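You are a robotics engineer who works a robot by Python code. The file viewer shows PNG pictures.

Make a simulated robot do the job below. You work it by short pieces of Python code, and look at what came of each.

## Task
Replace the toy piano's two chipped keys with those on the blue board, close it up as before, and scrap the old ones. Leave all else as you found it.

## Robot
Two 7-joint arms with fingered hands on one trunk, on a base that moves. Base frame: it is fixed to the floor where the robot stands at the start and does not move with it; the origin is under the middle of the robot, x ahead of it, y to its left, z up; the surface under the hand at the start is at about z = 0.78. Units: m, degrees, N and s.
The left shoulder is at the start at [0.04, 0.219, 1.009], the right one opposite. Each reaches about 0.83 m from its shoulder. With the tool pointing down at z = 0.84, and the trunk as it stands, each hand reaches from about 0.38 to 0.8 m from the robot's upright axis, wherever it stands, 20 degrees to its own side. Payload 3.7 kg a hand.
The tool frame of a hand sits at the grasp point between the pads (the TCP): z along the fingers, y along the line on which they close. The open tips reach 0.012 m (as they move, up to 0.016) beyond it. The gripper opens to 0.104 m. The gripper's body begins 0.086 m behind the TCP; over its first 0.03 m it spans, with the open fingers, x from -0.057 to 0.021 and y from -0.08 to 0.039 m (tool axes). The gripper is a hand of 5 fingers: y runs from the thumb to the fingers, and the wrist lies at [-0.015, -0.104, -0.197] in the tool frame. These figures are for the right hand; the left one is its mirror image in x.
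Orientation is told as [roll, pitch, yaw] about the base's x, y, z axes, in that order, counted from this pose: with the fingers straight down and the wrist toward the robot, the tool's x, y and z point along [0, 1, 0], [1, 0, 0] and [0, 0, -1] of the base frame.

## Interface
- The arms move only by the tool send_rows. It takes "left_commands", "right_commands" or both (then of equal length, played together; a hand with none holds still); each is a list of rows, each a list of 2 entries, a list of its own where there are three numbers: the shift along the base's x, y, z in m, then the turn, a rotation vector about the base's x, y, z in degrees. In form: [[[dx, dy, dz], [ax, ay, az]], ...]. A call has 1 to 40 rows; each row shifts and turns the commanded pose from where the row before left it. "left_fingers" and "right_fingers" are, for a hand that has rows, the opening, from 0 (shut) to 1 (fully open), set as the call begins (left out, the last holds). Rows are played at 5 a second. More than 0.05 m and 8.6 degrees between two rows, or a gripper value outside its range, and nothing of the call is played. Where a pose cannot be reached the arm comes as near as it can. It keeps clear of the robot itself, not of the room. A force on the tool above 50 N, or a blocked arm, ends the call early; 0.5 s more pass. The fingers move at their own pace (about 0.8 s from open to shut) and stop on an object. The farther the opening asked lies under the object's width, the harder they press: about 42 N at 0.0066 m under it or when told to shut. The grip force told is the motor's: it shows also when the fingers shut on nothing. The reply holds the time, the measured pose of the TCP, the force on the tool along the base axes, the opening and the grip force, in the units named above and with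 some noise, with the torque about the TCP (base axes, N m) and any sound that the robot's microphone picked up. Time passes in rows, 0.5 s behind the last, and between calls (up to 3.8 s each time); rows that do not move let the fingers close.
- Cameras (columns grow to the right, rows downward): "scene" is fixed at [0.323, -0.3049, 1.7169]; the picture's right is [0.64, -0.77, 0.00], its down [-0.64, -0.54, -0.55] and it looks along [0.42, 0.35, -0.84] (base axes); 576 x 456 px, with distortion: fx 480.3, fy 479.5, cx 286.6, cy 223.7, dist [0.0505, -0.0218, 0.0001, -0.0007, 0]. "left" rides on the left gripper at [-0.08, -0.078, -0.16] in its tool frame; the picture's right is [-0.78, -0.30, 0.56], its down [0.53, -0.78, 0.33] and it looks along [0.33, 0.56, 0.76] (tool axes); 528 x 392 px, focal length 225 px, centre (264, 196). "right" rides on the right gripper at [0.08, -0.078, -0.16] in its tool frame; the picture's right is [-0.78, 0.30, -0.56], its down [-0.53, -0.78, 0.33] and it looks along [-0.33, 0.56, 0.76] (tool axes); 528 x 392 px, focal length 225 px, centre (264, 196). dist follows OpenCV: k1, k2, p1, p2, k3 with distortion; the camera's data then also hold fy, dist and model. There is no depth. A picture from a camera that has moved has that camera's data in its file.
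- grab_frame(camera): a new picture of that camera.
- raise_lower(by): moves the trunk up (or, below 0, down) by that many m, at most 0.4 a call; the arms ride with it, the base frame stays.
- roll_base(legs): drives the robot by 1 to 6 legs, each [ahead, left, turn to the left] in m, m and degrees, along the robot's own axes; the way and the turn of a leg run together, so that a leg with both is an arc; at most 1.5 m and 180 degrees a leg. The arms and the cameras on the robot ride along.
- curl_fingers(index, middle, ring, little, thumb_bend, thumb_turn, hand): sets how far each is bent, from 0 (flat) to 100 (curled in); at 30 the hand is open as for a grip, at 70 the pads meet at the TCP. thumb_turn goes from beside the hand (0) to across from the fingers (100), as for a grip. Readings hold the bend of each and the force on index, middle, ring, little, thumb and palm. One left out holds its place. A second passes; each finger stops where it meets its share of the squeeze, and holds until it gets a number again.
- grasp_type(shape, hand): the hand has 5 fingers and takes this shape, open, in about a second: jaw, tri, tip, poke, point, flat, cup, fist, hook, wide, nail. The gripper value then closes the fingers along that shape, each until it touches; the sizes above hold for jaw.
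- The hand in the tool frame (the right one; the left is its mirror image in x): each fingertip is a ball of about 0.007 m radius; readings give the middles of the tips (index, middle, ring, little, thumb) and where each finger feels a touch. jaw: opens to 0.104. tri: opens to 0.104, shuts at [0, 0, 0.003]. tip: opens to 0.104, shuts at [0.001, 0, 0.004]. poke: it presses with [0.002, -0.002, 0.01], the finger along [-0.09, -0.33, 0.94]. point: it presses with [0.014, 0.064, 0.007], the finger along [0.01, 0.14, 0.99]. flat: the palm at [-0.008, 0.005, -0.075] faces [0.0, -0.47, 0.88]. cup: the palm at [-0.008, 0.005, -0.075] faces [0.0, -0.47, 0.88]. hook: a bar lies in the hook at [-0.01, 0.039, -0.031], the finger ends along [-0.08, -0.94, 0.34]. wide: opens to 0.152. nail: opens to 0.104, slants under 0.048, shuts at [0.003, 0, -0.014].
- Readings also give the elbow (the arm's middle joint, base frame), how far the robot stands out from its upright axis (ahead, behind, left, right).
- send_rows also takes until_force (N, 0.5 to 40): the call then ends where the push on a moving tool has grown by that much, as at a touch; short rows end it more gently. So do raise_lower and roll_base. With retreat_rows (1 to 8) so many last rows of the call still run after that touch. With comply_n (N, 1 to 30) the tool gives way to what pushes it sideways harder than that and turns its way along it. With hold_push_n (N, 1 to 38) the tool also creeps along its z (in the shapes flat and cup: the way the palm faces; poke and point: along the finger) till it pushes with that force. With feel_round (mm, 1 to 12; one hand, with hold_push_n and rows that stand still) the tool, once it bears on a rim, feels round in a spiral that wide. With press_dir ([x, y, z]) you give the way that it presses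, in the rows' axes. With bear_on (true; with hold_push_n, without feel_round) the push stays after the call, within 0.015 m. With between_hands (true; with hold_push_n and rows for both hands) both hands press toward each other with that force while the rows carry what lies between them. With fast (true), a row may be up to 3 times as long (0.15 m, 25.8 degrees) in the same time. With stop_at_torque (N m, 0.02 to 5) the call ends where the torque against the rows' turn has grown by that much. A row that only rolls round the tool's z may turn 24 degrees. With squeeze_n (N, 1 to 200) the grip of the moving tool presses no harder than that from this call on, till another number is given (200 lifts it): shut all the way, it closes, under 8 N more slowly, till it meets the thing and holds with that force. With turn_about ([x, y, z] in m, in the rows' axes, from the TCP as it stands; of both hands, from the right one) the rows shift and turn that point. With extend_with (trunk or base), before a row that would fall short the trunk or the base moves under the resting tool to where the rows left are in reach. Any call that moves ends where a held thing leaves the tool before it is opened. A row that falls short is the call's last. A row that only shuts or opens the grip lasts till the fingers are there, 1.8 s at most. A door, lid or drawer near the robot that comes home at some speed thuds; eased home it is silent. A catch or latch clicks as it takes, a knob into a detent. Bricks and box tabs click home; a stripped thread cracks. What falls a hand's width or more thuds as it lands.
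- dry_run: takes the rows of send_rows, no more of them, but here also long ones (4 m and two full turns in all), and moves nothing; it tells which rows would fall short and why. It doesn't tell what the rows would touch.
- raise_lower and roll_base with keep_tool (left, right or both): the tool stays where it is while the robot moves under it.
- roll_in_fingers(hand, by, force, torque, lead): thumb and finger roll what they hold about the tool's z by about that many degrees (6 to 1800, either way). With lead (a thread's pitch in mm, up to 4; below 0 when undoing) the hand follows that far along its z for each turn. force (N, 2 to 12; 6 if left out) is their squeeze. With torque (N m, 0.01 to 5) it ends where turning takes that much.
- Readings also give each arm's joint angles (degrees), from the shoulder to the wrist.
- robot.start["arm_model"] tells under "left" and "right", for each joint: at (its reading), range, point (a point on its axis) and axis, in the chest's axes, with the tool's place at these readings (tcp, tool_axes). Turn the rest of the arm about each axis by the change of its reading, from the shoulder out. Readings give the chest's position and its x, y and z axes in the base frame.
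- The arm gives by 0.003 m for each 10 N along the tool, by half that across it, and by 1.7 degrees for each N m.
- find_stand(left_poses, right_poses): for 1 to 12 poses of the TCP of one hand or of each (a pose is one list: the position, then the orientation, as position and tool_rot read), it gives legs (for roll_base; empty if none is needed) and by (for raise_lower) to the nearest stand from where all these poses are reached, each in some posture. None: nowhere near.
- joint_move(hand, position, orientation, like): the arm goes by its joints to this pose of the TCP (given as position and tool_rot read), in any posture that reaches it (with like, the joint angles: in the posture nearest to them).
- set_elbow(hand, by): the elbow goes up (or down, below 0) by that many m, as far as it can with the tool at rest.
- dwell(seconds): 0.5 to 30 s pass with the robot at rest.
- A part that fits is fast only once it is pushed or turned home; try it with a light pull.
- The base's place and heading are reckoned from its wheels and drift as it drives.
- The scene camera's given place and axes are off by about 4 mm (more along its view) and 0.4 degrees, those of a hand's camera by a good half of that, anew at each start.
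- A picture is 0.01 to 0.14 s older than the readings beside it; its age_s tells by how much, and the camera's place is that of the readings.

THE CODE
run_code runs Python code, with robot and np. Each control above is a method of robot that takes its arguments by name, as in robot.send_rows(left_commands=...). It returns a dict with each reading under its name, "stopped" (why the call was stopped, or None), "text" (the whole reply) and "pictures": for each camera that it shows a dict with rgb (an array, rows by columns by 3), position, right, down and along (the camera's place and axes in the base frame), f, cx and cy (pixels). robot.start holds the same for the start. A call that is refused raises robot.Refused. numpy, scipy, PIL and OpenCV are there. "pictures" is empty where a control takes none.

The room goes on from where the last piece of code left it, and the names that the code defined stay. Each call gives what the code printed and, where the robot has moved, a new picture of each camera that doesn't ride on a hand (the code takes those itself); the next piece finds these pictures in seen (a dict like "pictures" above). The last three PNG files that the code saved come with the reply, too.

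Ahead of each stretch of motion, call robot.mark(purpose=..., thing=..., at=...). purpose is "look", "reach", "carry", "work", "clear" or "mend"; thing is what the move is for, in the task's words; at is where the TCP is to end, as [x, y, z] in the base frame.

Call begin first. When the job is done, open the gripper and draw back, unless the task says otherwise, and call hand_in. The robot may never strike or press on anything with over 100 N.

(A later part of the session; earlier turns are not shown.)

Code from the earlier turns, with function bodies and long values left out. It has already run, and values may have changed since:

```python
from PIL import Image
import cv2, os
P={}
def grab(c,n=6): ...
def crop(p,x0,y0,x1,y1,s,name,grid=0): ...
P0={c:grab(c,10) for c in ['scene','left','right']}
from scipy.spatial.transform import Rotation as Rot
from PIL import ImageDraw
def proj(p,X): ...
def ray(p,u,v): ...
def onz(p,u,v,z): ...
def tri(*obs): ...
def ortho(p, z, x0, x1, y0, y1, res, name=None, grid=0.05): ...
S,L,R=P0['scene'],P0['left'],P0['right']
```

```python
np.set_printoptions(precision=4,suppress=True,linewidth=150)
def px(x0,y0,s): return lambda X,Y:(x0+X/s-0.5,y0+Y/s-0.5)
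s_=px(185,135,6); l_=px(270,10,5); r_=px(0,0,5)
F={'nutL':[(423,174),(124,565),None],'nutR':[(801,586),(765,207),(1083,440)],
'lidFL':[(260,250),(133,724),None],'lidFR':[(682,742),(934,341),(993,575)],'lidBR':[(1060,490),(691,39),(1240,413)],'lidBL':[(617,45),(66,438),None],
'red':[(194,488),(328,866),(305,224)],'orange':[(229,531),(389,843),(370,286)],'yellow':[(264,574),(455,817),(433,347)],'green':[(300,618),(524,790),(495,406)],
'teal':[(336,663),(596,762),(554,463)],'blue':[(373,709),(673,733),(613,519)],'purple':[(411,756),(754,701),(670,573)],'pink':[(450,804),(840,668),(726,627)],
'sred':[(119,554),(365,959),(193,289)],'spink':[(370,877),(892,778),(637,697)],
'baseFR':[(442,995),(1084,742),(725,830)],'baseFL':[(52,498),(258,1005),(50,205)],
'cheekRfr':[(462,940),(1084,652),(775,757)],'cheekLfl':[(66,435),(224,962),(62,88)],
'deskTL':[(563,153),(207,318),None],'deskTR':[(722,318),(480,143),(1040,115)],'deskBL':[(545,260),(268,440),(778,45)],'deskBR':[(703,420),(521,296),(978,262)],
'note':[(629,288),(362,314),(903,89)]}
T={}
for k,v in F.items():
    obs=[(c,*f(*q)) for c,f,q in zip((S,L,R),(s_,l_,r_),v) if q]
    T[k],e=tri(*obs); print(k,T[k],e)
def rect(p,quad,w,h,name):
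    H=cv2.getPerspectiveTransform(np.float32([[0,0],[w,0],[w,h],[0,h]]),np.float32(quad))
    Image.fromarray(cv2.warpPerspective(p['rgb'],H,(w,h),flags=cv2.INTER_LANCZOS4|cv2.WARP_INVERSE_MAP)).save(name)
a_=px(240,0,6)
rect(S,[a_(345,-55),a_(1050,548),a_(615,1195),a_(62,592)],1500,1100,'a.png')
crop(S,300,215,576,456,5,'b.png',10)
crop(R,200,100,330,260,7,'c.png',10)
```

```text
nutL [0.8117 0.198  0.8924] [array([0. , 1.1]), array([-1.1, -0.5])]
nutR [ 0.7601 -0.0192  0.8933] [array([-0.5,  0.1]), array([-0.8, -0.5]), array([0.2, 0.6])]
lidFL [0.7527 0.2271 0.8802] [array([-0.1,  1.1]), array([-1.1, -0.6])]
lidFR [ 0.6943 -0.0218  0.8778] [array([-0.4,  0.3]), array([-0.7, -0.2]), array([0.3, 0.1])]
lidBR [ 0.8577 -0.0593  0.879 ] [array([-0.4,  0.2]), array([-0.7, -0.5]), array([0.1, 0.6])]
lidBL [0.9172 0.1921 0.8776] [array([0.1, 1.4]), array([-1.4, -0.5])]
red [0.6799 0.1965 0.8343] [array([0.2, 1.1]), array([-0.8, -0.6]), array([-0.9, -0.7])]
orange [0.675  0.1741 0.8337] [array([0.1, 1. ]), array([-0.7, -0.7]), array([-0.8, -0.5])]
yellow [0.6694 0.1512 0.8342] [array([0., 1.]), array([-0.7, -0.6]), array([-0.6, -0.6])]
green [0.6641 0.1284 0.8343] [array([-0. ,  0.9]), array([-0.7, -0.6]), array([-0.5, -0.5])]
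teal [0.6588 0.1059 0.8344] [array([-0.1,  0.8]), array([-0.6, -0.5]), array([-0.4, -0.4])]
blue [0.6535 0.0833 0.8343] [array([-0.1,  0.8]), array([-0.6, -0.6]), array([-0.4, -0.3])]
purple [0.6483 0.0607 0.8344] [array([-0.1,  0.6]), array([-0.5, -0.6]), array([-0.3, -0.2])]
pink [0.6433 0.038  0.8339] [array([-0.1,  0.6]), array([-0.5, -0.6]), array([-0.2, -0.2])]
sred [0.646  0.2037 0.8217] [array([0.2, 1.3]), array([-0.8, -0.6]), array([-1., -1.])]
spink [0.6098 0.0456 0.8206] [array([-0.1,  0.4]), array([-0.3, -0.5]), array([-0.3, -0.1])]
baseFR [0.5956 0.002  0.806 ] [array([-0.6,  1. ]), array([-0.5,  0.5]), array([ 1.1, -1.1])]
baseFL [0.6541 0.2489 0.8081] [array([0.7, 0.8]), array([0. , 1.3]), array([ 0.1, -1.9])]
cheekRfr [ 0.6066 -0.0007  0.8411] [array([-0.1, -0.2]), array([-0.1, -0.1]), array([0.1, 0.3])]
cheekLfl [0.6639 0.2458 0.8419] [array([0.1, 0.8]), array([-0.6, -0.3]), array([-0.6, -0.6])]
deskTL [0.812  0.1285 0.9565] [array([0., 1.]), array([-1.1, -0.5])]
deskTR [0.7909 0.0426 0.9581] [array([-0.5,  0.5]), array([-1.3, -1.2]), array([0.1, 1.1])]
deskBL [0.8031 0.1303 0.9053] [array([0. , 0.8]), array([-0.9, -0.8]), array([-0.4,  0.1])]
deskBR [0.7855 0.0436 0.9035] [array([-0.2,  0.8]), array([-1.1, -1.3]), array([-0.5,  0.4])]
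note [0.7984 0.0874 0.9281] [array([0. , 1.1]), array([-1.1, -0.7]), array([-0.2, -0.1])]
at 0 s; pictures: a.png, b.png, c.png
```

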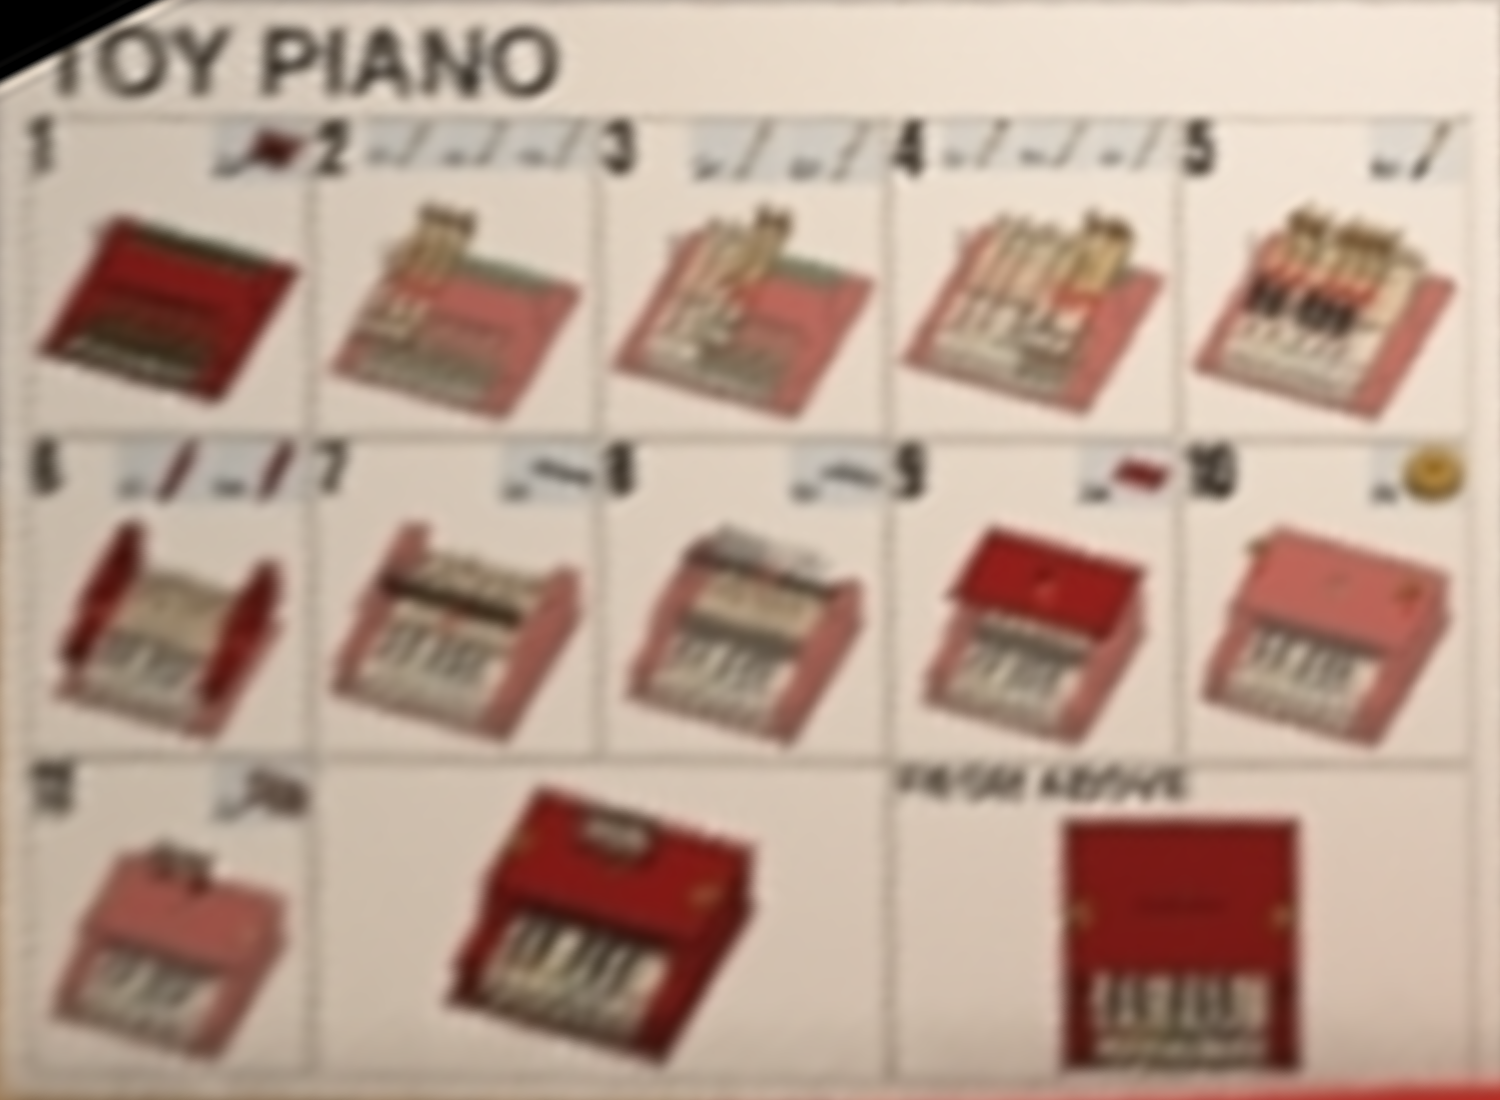

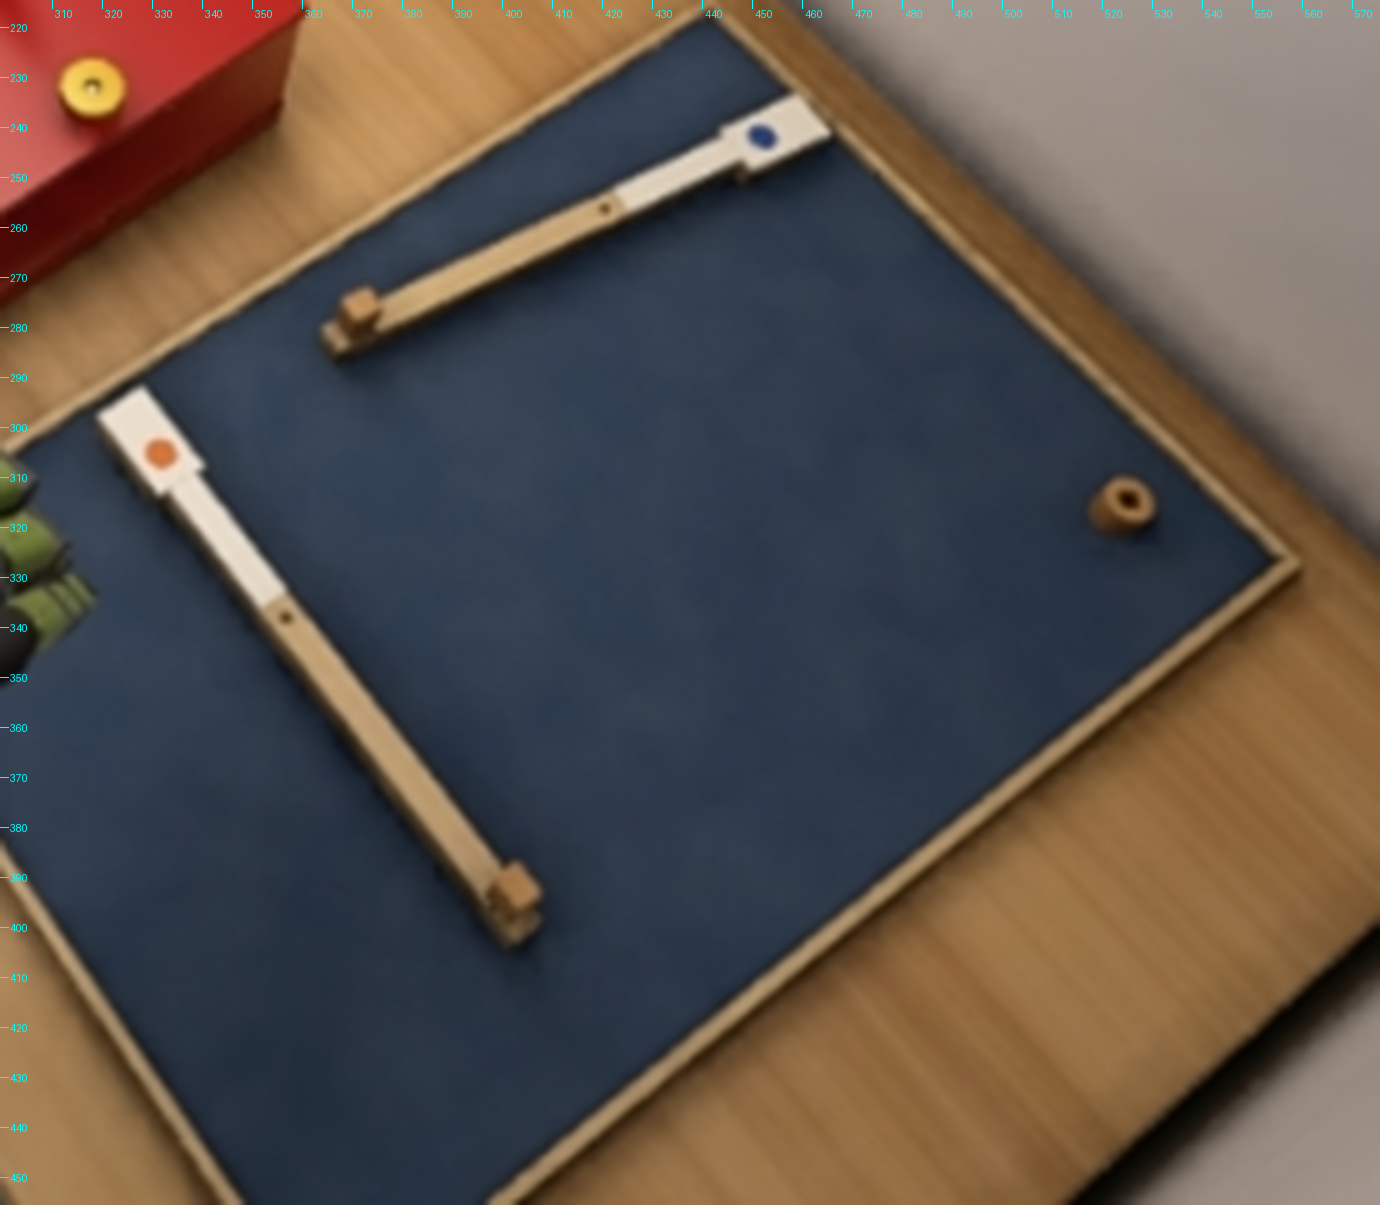

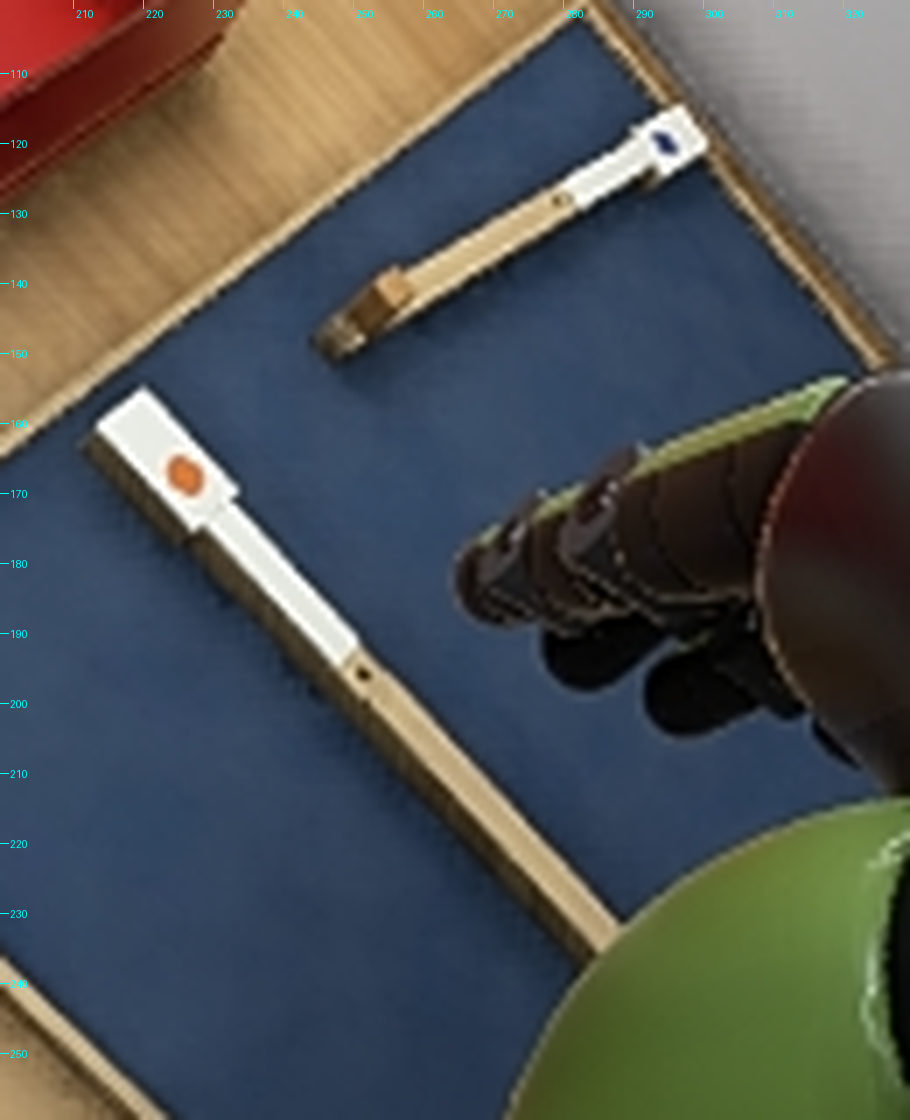

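```python
s2=px(300,215,5); r2=px(200,100,7)
F2={'Odot':[(161,453),(185,475)],'Ohole':[(286,617),(364,674)],'Bdot':[(762,136),(665,144)],'Bhole':[(605,208),(560,201)],'Bham':[(360,303),(392,285)],'Ofl':[(143,386),(144,388)],'Ofr':[(98,415),(97,427)],'bdBL':[(712,5),(585,2)]}
for k,v in F2.items():
    T[k],e=tri((S,*s2(*v[0])),(R,*r2(*v[1]))); print(k,T[k],e)
print('Oham',onz(S,*s2(516,885),T['Bham'][2]))
print('sock',onz(S,*s2(1129,498),0.82), onz(S,*s2(1112,517),0.80))
for z in (0.1,0.2,0.3,0.4):
    print(z,[onz(R,u/2,v/2,z) for u,v in [(0,655),(60,650),(140,672),(185,720),(190,780)]],[onz(L,u/2,v/2,z) for u,v in [(1055,685),(985,740),(980,780)]])
crop(S,80,70,260,210,7,'a.png',10)
ortho(L,0.793,0.45,1.1,-0.2,0.7,0.001,'b.png')
ortho(R,0.793,0.25,1.1,-0.7,0.3,0.001,'c.png')
```

```text
Odot [ 0.6863 -0.1192  0.8077] [array([-0. , -0.1]), array([0. , 0.1])]
Ohole [ 0.6639 -0.1976  0.8055] [array([ 0. , -0.3]), array([0. , 0.2])]
Bdot [ 0.9774 -0.2299  0.8065] [array([-0.1, -0.2]), array([0. , 0.1])]
Bhole [ 0.9022 -0.1963  0.8063] [array([-0.1, -0.3]), array([0. , 0.2])]
Bham [ 0.785  -0.1456  0.827 ] [array([-0.1, -0.2]), array([0. , 0.2])]
Ofl [ 0.7052 -0.0957  0.8071] [array([0. , 0.1]), array([-0. , -0.1])]
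Ofr [ 0.6824 -0.0898  0.8081] [array([0. , 0.1]), array([-0. , -0.1])]
bdBL [ 1.0346 -0.1753  0.7945] [array([-0.2, -0.5]), array([0.1, 0.3])]
Oham [ 0.6276 -0.3204  0.827 ]
sock [ 0.9119 -0.4233  0.82  ] [ 0.913  -0.4243  0.8   ]
0.1 [array([0.2327, 0.1236, 0.1   ]), array([0.2585, 0.0631, 0.1   ]), array([ 0.2614, -0.054 ,  0.1   ]), array([ 0.2186, -0.1571,  0.1   ]), array([ 0.1484, -0.2141,  0.1   ])] [array([0.2622, 0.016 , 0.1   ]), array([0.2216, 0.1427, 0.1   ]), array([0.1794, 0.182 , 0.1   ])]
0.2 [array([0.2481, 0.1072, 0.2   ]), array([0.2715, 0.0523, 0.2   ]), array([ 0.2742, -0.0541,  0.2   ]), array([ 0.2353, -0.1477,  0.2   ]), array([ 0.1715, -0.1995,  0.2   ])] [array([0.2806, 0.03  , 0.2   ]), array([0.2436, 0.1453, 0.2   ]), array([0.2052, 0.1811, 0.2   ])]
0.3 [array([0.2635, 0.0909, 0.3   ]), array([0.2846, 0.0415, 0.3   ]), array([ 0.2869, -0.0542,  0.3   ]), array([ 0.252 , -0.1384,  0.3   ]), array([ 0.1947, -0.1849,  0.3   ])] [array([0.299, 0.044, 0.3  ]), array([0.2657, 0.1479, 0.3   ]), array([0.231 , 0.1802, 0.3   ])]
0.4 [array([0.2789, 0.0745, 0.4   ]), array([0.2976, 0.0307, 0.4   ]), array([ 0.2997, -0.0543,  0.4   ]), array([ 0.2687, -0.129 ,  0.4   ]), array([ 0.2178, -0.1704,  0.4   ])] [array([0.3174, 0.0579, 0.4   ]), array([0.2877, 0.1505, 0.4   ]), array([0.2568, 0.1793, 0.4   ])]
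at 0 s; pictures: a.png, b.png, c.png
```

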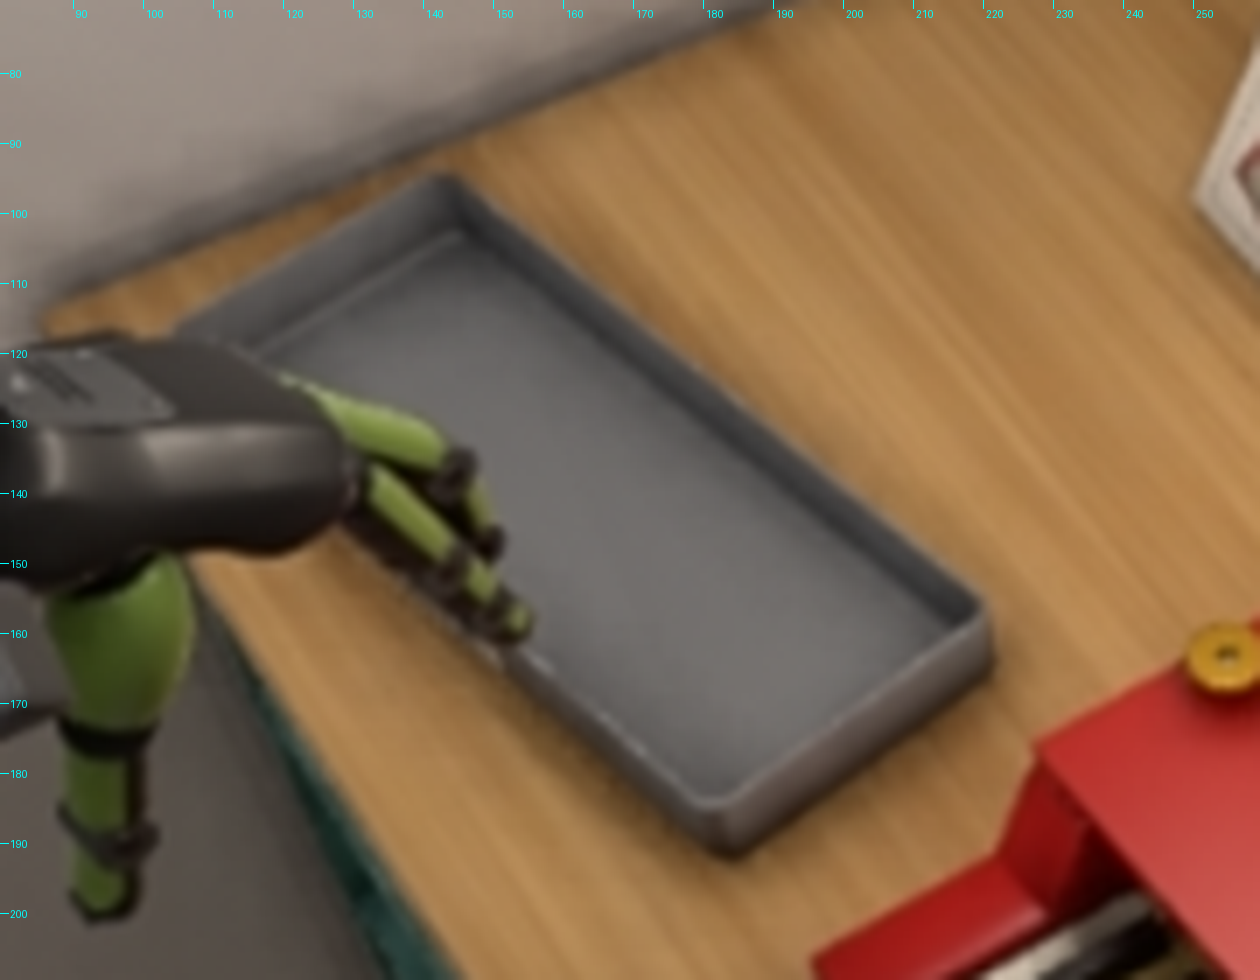

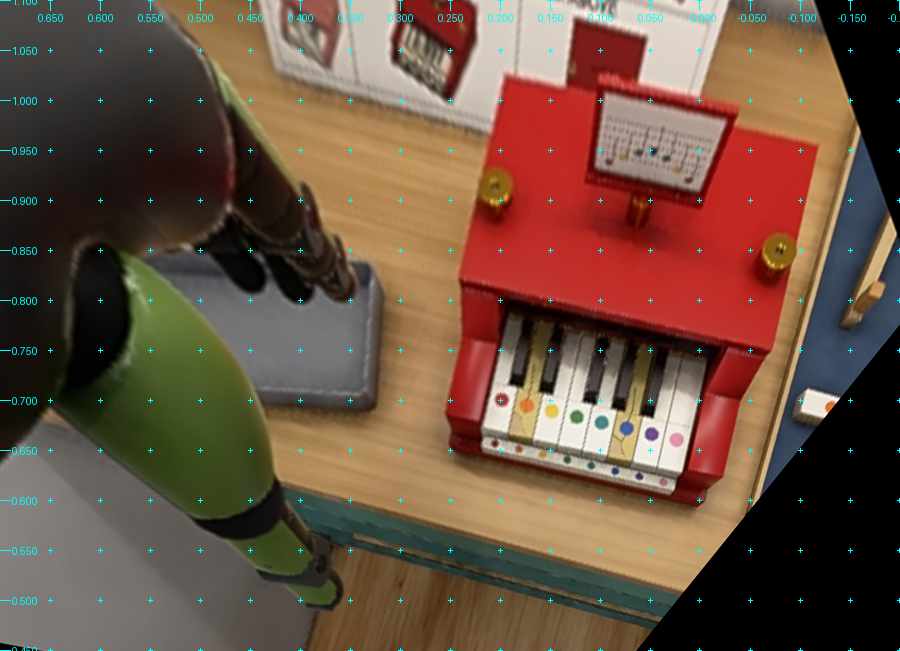

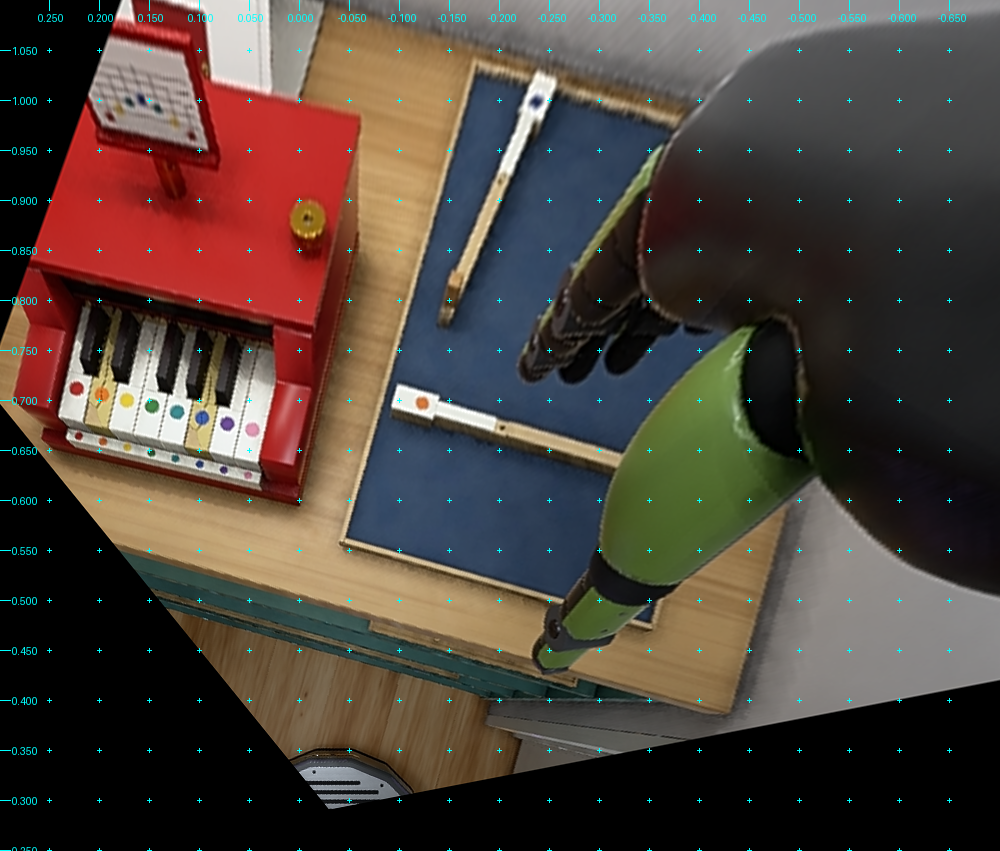

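```python
crop(R,130,250,400,392,5,'a.png',10)
crop(R,220,0,528,220,4,'b.png',20)
crop(L,0,0,330,392,3,'c.png',20)
a=np.radians(-15); ub=np.array([np.cos(a),np.sin(a),0]); vb=np.array([-np.sin(a),np.cos(a),0])
def uvb(X): return np.round([X@ub,X@vb,X[2]],3)
for q in [(357,690),(372,658),(382,735),(460,783)]: print(q,uvb(onz(R,q[0]/2,q[1]/2,0)))
print('bench FR',uvb(onz(R,594/2,758/2,.793)),uvb(onz(R,662/2,570/2,.793)), 'L end',uvb(onz(S,86,114,.793)),uvb(onz(S,268,40,.793)))
for q in [(790,375),(1056,285)]:
    d=ray(R,q[0]/2,q[1]/2); print(q,uvb(R['position']+d*(1.075-R['position']@ub)/(d@ub)))
for q in [(0,10),(378,255)]:
    d=ray(L,q[0]/2,q[1]/2); print(q,uvb(L['position']+d*(1.075-L['position']@ub)/(d@ub)))
for q in [(595,572),(612,780)]: print(q,uvb(onz(L,q[0]/2,q[1]/2,0)))
for q in [(0,665),(305,510)]: print(q,uvb(onz(S,q[0]/2,q[1]/2,0)))
```

```text
(357, 690) [ 0.433 -0.349  0.   ]
(372, 658) [ 0.496 -0.334  0.   ]
(382, 735) [ 0.399 -0.458  0.   ]
(460, 783) [ 0.419 -0.689  0.   ]
bench FR [ 0.484 -0.313  0.793] [ 0.69  -0.315  0.793] L end [0.499 0.879 0.793] [1.074 0.866 0.793]
(790, 375) [ 1.075 -0.344  0.885]
(1056, 285) [ 1.075 -0.351  1.178]
(0, 10) [1.075 0.887 1.305]
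(378, 255) [1.075 0.865 0.791]
(595, 572) [0.506 0.871 0.   ]
(612, 780) [0.053 0.903 0.   ]
(0, 665) [-0.099  0.921  0.   ]
(305, 510) [0.499 0.899 0.   ]
at 0 s; pictures: a.png, b.png, c.png
```

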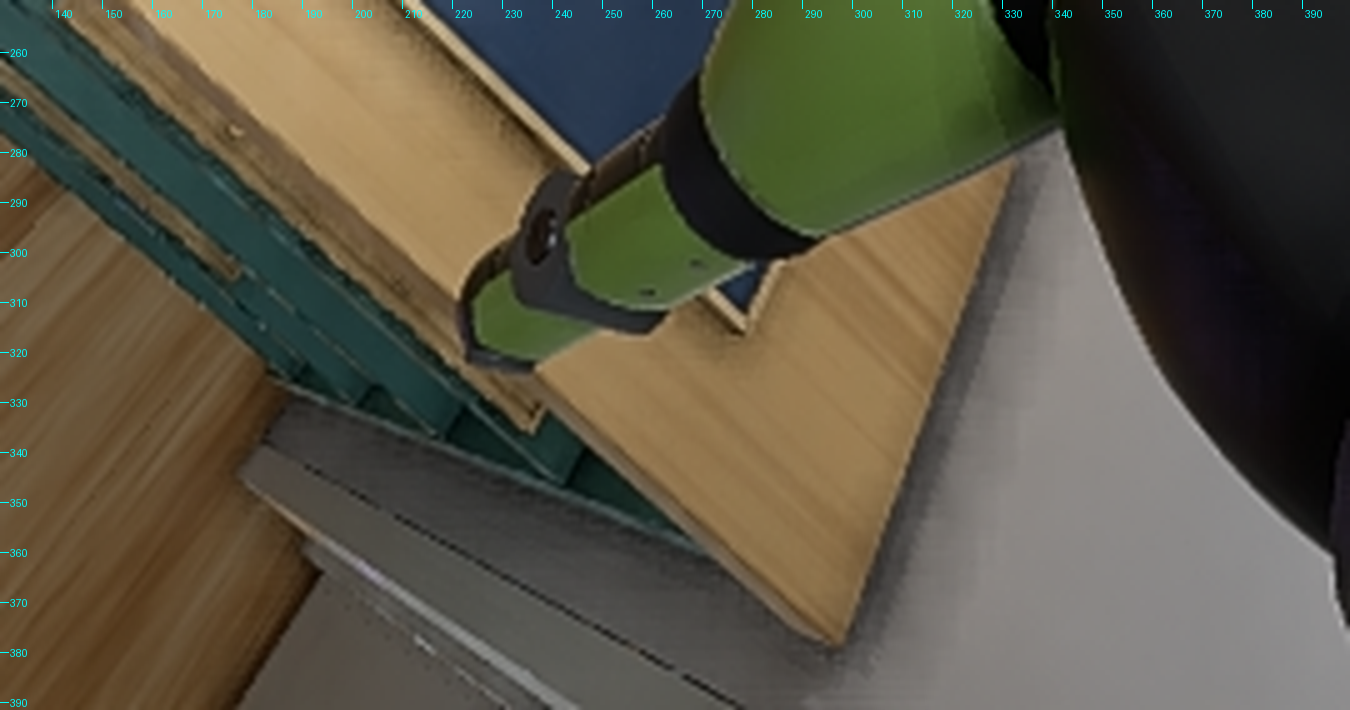

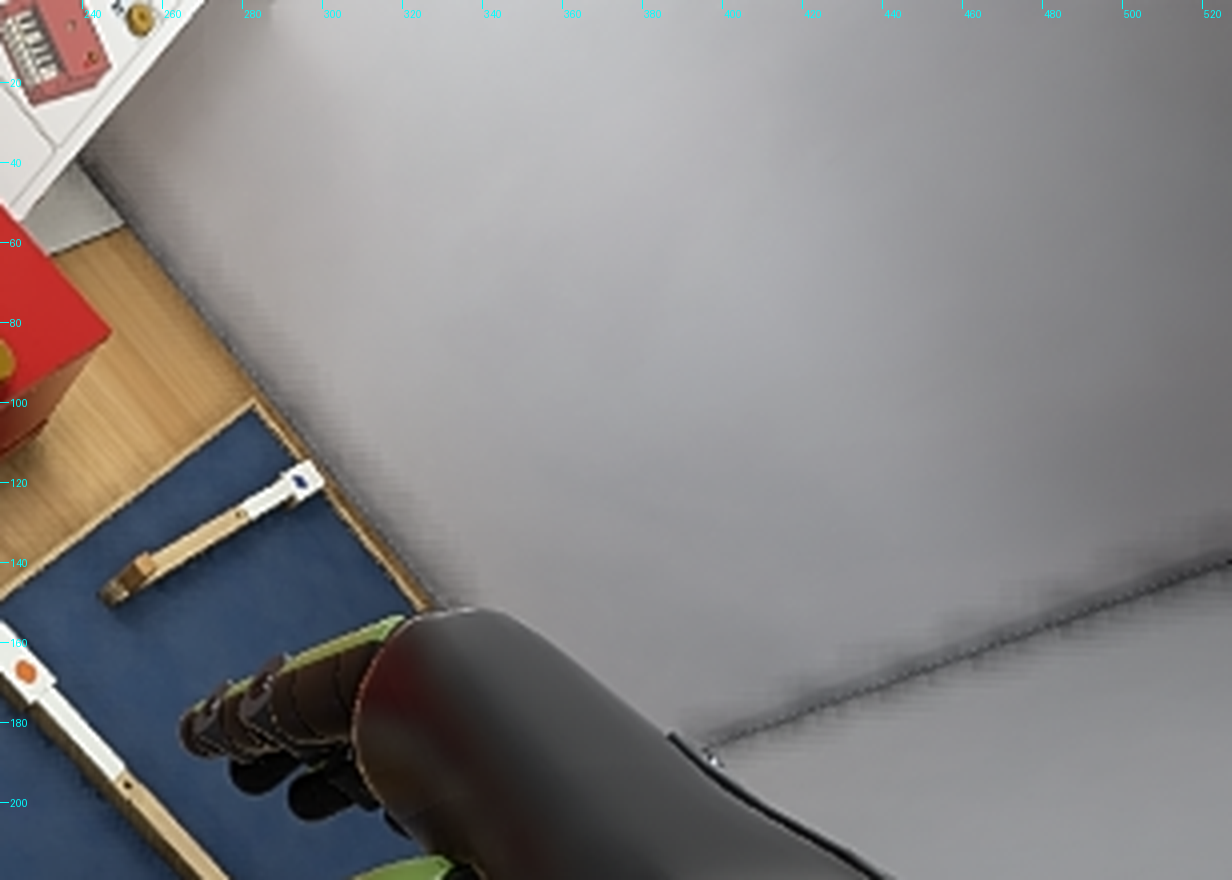

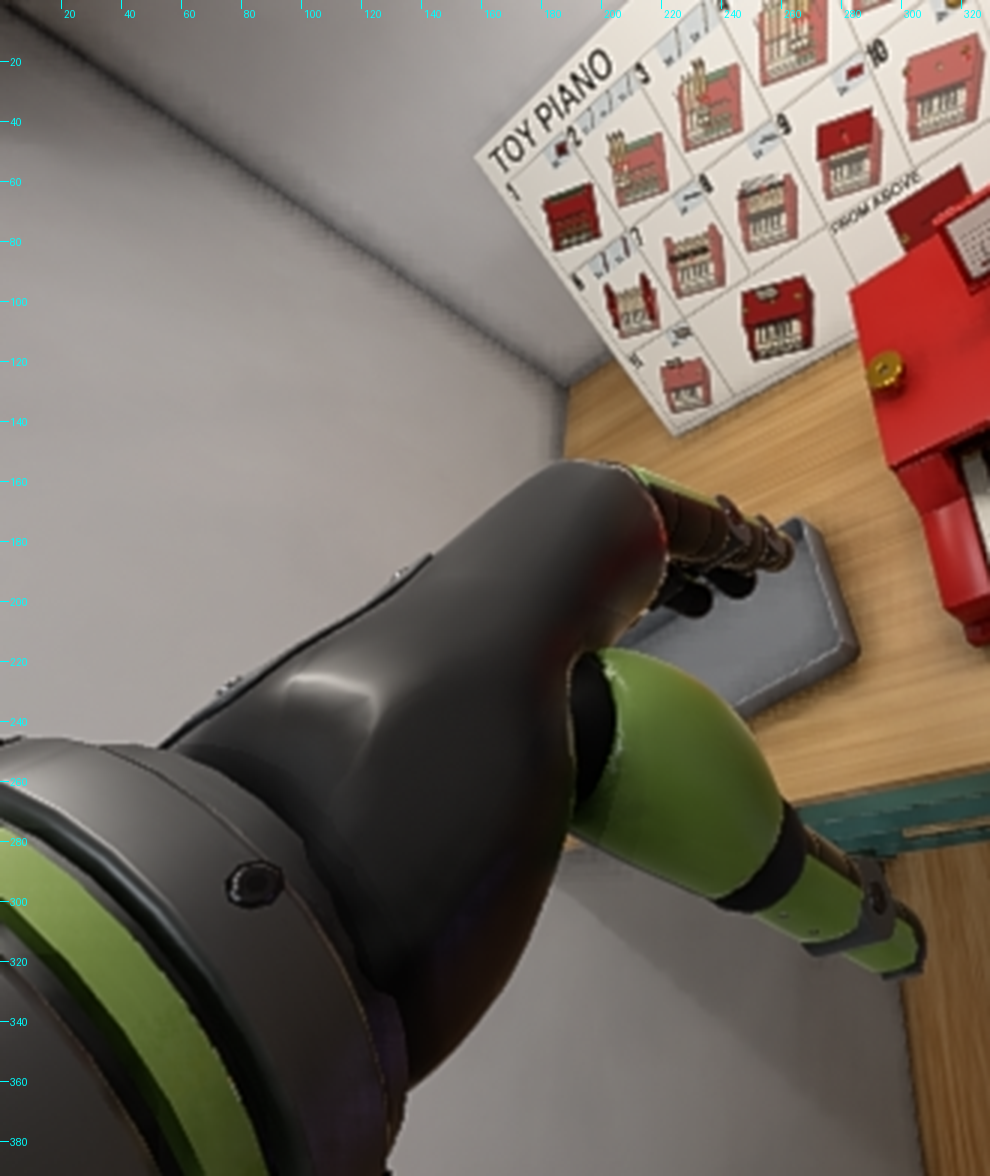

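```python
from scipy.optimize import least_squares
AM=robot.start['arm_model']
R0=np.array([[0,1,0],[1,0,0],[0,0,-1.]]).T
def Rt(rpy): return Rot.from_euler('xyz',rpy,degrees=True).as_matrix()@R0
def rpy(Rm): return Rot.from_matrix(Rm@R0.T).as_euler('xyz',degrees=True)
def Rz(a): return Rot.from_euler('z',a,degrees=True).as_matrix()
def rod(a,t):
    K=np.array([[0,-a[2],a[1]],[a[2],0,-a[0]],[-a[1],a[0],0]]); return np.eye(3)+np.sin(t)*K+(1-np.cos(t))*K@K
AX={h:np.array(AM[h]['axis'])/np.linalg.norm(AM[h]['axis'],axis=1)[:,None] for h in AM}
PT={h:np.array(AM[h]['point']) for h in AM}
def fk(h,q):
    m=AM[h]; Rm=np.eye(3); t=np.zeros(3); pts=[]; axs=[]
    for i in range(7):
        p=PT[h][i]; pts.append(Rm@p+t); axs.append(Rm@AX[h][i])
        Ri=rod(AX[h][i],np.radians(q[i]-m['at'][i]))
        t=t+Rm@(p-Ri@p); Rm=Rm@Ri
    return Rm@np.array(m['tcp'])+t, Rm@np.array(m['tool_axes']).T, np.array(pts), np.array(axs)
def ik(h,p,Rm,q0,it=80):
    rg=np.array(AM[h]['range']); q=np.array(q0,float); mid=rg.mean(1); half=(rg[:,1]-rg[:,0])/2
    for k in range(it):
        t,Q,pts,axs=fk(h,q)
        e=np.r_[p-t,0.2*Rot.from_matrix(Rm@Q.T).as_rotvec()]
        J=np.vstack([np.cross(axs,t-pts).T,0.2*axs.T])
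        Ji=J.T@np.linalg.inv(J@J.T+1e-4*np.eye(6))
        g=-((q-mid)/half)**5*(0.15 if k<it-15 else 0)
        dq=np.degrees(Ji@e+(np.eye(7)-Ji@J)@g); dq*=min(1,15/max(np.abs(dq).max(),1e-9))
        q=np.clip(q+dq,rg[:,0]+1,rg[:,1]-1)
    t,Q,pts,axs=fk(h,q)
    err=np.linalg.norm(np.r_[p-t,0.2*Rot.from_matrix(Rm@Q.T).as_rotvec()])
    return q,err,np.minimum(q-rg[:,0],rg[:,1]-q).min(),pts
rng=np.random.default_rng(0)
def best(h,p,Rm,n=4):
    rg=np.array(AM[h]['range']); out=[]
    seeds=[AM[h]['at']]
    a=np.array(AM[h]['at']); b=a.copy(); b[4]=a[4]-np.sign(a[4])*180; b[5]=-a[5]; b[6]=a[6]-np.sign(a[6])*180; seeds.append(b)
    for s in seeds: out.append(ik(h,p,Rm,s,50))
    return out
def test(stand,poses,verbose=True):
    u,v,hd,z=stand; Rc=Rz(hd); c=np.array([u,v,z]); res=[]
    for nm,h,p,r in poses:
        o=best(h,Rc.T@(np.array(p)-c),Rc.T@Rt(r))
        if verbose: print('%-12s %s'%(nm,h[0]),' | '.join('err %.3f m %4.0f q %s elb %s'%(e,m,np.round(q).astype(int),np.round(Rc@pts[3]+c,2)) for q,e,m,pts in o))
poses=[('desk','right',(0.752,0.29,0.945),(0,0,2)),('sock','right',(0.99,-0.173,0.87),(0,0,-20)),('nutR','right',(0.739,0.178,0.888),(0,0,10)),('nutL','left',(0.733,0.401,0.888),(0,0,0)),('nutL','right',(0.733,0.401,0.888),(0,0,30)),
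('lidpark','right',(0.82,-0.09,0.81),(0,0,2)),('chime','right',(0.82,0.28,0.86),(0,0,2)),('rail','right',(0.68,0.29,0.86),(0,0,2)),('railpark','right',(0.58,-0.06,0.81),(0,0,2)),
('Dcross','right',(0.74,0.345,0.83),(0,0,92)),('Dham','right',(0.81,0.345,0.85),(0,0,2)),('Across','right',(0.74,0.25,0.83),(0,0,92)),('Across-','right',(0.74,0.25,0.83),(0,0,-88)),
('Bpick-','right',(0.87,0.05,0.80),(0,0,-98)),('Bpick+','right',(0.87,0.05,0.80),(0,0,82)),('Opick','right',(0.69,-0.07,0.80),(0,0,0)),('tray','right',(0.63,0.62,0.82),(0,0,100)),('Lpress','left',(0.61,0.3,0.84),(0,0,0))]
for st in [(0.16,0.22,30,1.01),(0.16,0.2,45,1.01)]:
    print(st); test(st,poses)
```

```text
(0.16, 0.22, 30, 1.01)
desk         r err 0.000 m   27 q [ 116   43 -102   98 -107   88  -99] elb [ 0.6  -0.02  1.12] | err 0.000 m   24 q [113  44 -97  98  71 -91  80] elb [ 0.6  -0.02  1.1 ]
sock         r err 0.023 m    1 q [  97   50  -96    3  -91   57 -171] elb [ 0.61 -0.04  1.04] | err 0.029 m    1 q [ 97  48 -84   3  78 -57   1] elb [ 0.61 -0.03  1.04]
nutR         r err 0.000 m   28 q [ 104   68  -93  116 -115   83 -112] elb [ 0.56 -0.13  1.04] | err 0.000 m   28 q [101  68 -88 116  65 -85  67] elb [ 0.56 -0.13  1.04]
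nutL         l err 0.000 m   20 q [ 92  -3 -77  59  65 -71  34] elb [0.38 0.55 1.03] | err 0.000 m   20 q [ 100   -3  -92   59 -101   62 -143] elb [0.37 0.55 1.07]
nutL         r err 0.000 m   44 q [ 105   34  -98   91 -110   71 -118] elb [0.61 0.04 1.08] | err 0.000 m   39 q [ 99  34 -89  91  66 -76  60] elb [0.62 0.05 1.05]
lidpark      r err 0.000 m   25 q [  83   96  -85   95 -109   56 -147] elb [ 0.45 -0.23  1.01] | err 0.000 m   49 q [ 87  96 -88  95  71 -57  33] elb [ 0.45 -0.23  1.01]
chime        r err 0.000 m   37 q [ 103   44 -101   88 -116   78 -105] elb [ 0.61 -0.01  1.06] | err 0.000 m   33 q [ 97  45 -91  88  59 -82  73] elb [ 0.61 -0.01  1.04]
rail         r err 0.000 m   26 q [ 110   45 -105  117 -114   89  -80] elb [ 0.6  -0.02  1.09] | err 0.000 m   23 q [ 106   45 -100  117   64  -92   98] elb [ 0.61 -0.02  1.07]
railpark     r err 0.029 m    1 q [  80  134  -87  143 -118   56 -128] elb [ 0.25 -0.26  1.05] | err 0.027 m    1 q [ 90 134 -91 143  63 -63  48] elb [ 0.25 -0.26  1.01]
Dcross       r err 0.140 m    1 q [  75   40  -60   77  -88   74 -171] elb [0.61 0.01 0.95] | err 0.000 m   48 q [ 82  44 -74  79 100 -67 -30] elb [ 0.61 -0.01  0.98]
Dham         r err 0.000 m   38 q [ 102   33 -103   81 -115   77 -100] elb [0.62 0.05 1.06] | err 0.000 m   33 q [ 96  34 -93  81  59 -82  77] elb [0.62 0.05 1.04]
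Across       r err 0.158 m    1 q [  66   53  -50   85  -85   79 -171] elb [ 0.59 -0.06  0.94] | err 0.000 m   47 q [ 81  59 -74  88 106 -68 -37] elb [ 0.59 -0.09  0.99]
Across-      r err 0.000 m    7 q [ 110   23 -123   72  -78  108  -23] elb [0.6  0.09 1.1 ] | err 0.000 m    7 q [ 109   24 -122   72  101 -108  157] elb [0.6  0.09 1.1 ]
Bpick-       r err 0.000 m    9 q [  98   40 -113   46 -101  106  -50] elb [0.62 0.01 1.04] | err 0.000 m    7 q [  95   41 -106   46   73 -108  129] elb [0.62 0.01 1.03]
Bpick+       r err 0.342 m    1 q [  85   46  -64   11  -74   87 -171] elb [ 0.61 -0.02  1.  ] | err 0.000 m   35 q [ 78  62 -69  46 113 -80 -71] elb [ 0.58 -0.1   0.98]
Opick        r err 0.000 m   18 q [  78  114  -85  126 -118   57 -128] elb [ 0.36 -0.26  1.04] | err 0.000 m   18 q [ 87 114 -91 126  61 -60  50] elb [ 0.35 -0.26  1.02]
tray         r err 0.167 m    1 q [  86  -10  -71   27  -88   65 -171] elb [0.53 0.27 1.  ] | err 0.000 m   17 q [ 85  -6 -73  36  92 -64 -33] elb [0.55 0.25 0.99]
Lpress       l err 0.000 m   24 q [ 92   1 -87  96  58 -78  68] elb [0.37 0.57 1.02] | err 0.000 m   23 q [ 101    0  -96   96 -115   69 -106] elb [0.36 0.57 1.07]
(0.16, 0.2, 45, 1.01)
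desk         r err 0.000 m   18 q [ 119   62 -101  109 -110   97  -96] elb [ 0.64 -0.02  1.09] | err 0.000 m   16 q [116  62 -97 109  69 -99  83] elb [ 0.64 -0.02  1.08]
sock         r err 0.000 m   10 q [ 103   84  -89   37 -112   64 -162] elb [ 0.6  -0.12  1.02] | err 0.000 m   35 q [ 99  84 -84  37  67 -64  18] elb [ 0.6  -0.11  1.02]
nutR         r err 0.000 m   18 q [  99   89  -83  126 -115   90 -111] elb [ 0.58 -0.13  1.02] | err 0.000 m   18 q [ 99  89 -83 126  65 -90  69] elb [ 0.58 -0.13  1.02]
nutL         l err 0.062 m    1 q [ 96 -22 -80  30  78 -62  14] elb [0.33 0.49 1.05] | err 0.059 m    1 q [  99  -22  -88   30  -93   60 -166] elb [0.33 0.48 1.06]
nutL         r err 0.000 m   37 q [ 105   53  -97  103 -113   78 -113] elb [0.65 0.04 1.06] | err 0.000 m   34 q [100  53 -90 103  64 -81  66] elb [0.66 0.04 1.05]
lidpark      r err 0.000 m   26 q [  78  119  -85  102 -105   51 -146] elb [ 0.45 -0.23  1.04] | err 0.000 m   28 q [ 96 119 -93 102  70 -60  30] elb [ 0.45 -0.23  0.99]
chime        r err 0.000 m   30 q [ 102   65  -98  100 -120   85 -102] elb [ 0.64 -0.02  1.04] | err 0.000 m   28 q [ 97  66 -91 100  58 -87  77] elb [ 0.65 -0.02  1.03]
rail         r err 0.000 m   17 q [ 111   63 -104  127 -116   98  -77] elb [ 0.64 -0.01  1.06] | err 0.000 m   16 q [ 107   63 -100  127   63  -99  102] elb [ 0.65 -0.01  1.05]
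railpark     r err 0.063 m    1 q [  83  146  -91  143 -115   53 -137] elb [ 0.3  -0.24  1.04] | err 0.066 m    1 q [101 146 -90 143  67 -70  35] elb [ 0.3  -0.24  0.96]
Dcross       r err 0.115 m    1 q [  70   63  -59   91  -85   69 -171] elb [ 0.64 -0.02  0.97] | err 0.000 m   51 q [ 82  67 -76  93 101 -62 -24] elb [ 0.64 -0.03  1.  ]
Dham         r err 0.000 m   31 q [ 103   54 -102   94 -119   84  -96] elb [0.66 0.04 1.05] | err 0.000 m   28 q [ 97  55 -93  94  58 -87  82] elb [0.66 0.04 1.03]
Across       r err 0.149 m    1 q [  71   80  -64   98  -73   65 -171] elb [ 0.61 -0.1   0.99] | err 0.000 m   44 q [ 83  82 -79 100 109 -62 -34] elb [ 0.61 -0.1   1.01]
Across-      r err 0.000 m    4 q [ 114   45 -124   86  -80  111  -14] elb [0.65 0.08 1.1 ] | err 0.000 m    4 q [ 115   44 -125   86  101 -111  166] elb [0.65 0.08 1.1 ]
Bpick-       r err 0.000 m    4 q [ 103   66 -113   66 -105  111  -42] elb [ 0.64 -0.03  1.03] | err 0.000 m    3 q [  99   67 -107   66   73 -112  138] elb [ 0.64 -0.03  1.03]
Bpick+       r err 0.296 m    1 q [  77   79  -74   45  -59   79 -171] elb [ 0.62 -0.09  1.  ] | err 0.000 m   39 q [ 84  88 -86  62 125 -72 -69] elb [ 0.59 -0.13  1.01]
Opick        r err 0.000 m    8 q [  78  139  -90  131 -117   51 -130] elb [ 0.35 -0.24  1.06] | err 0.000 m    8 q [ 93 139 -94 131  63 -62  43] elb [ 0.34 -0.25  1.  ]
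tray         r err 0.097 m    1 q [  85   17  -77   57  -90   61 -171] elb [0.61 0.24 0.99] | err 0.000 m   41 q [ 84  18 -76  59  89 -62 -18] elb [0.62 0.23 0.98]
Lpress       l err 0.000 m   10 q [ 91 -13 -86  85  61 -72  56] elb [0.31 0.53 1.02] | err 0.000 m   10 q [ 101  -13  -95   85 -111   62 -119] elb [0.31 0.53 1.07]
at 0 s; pictures: none, as the robot has not moved
```

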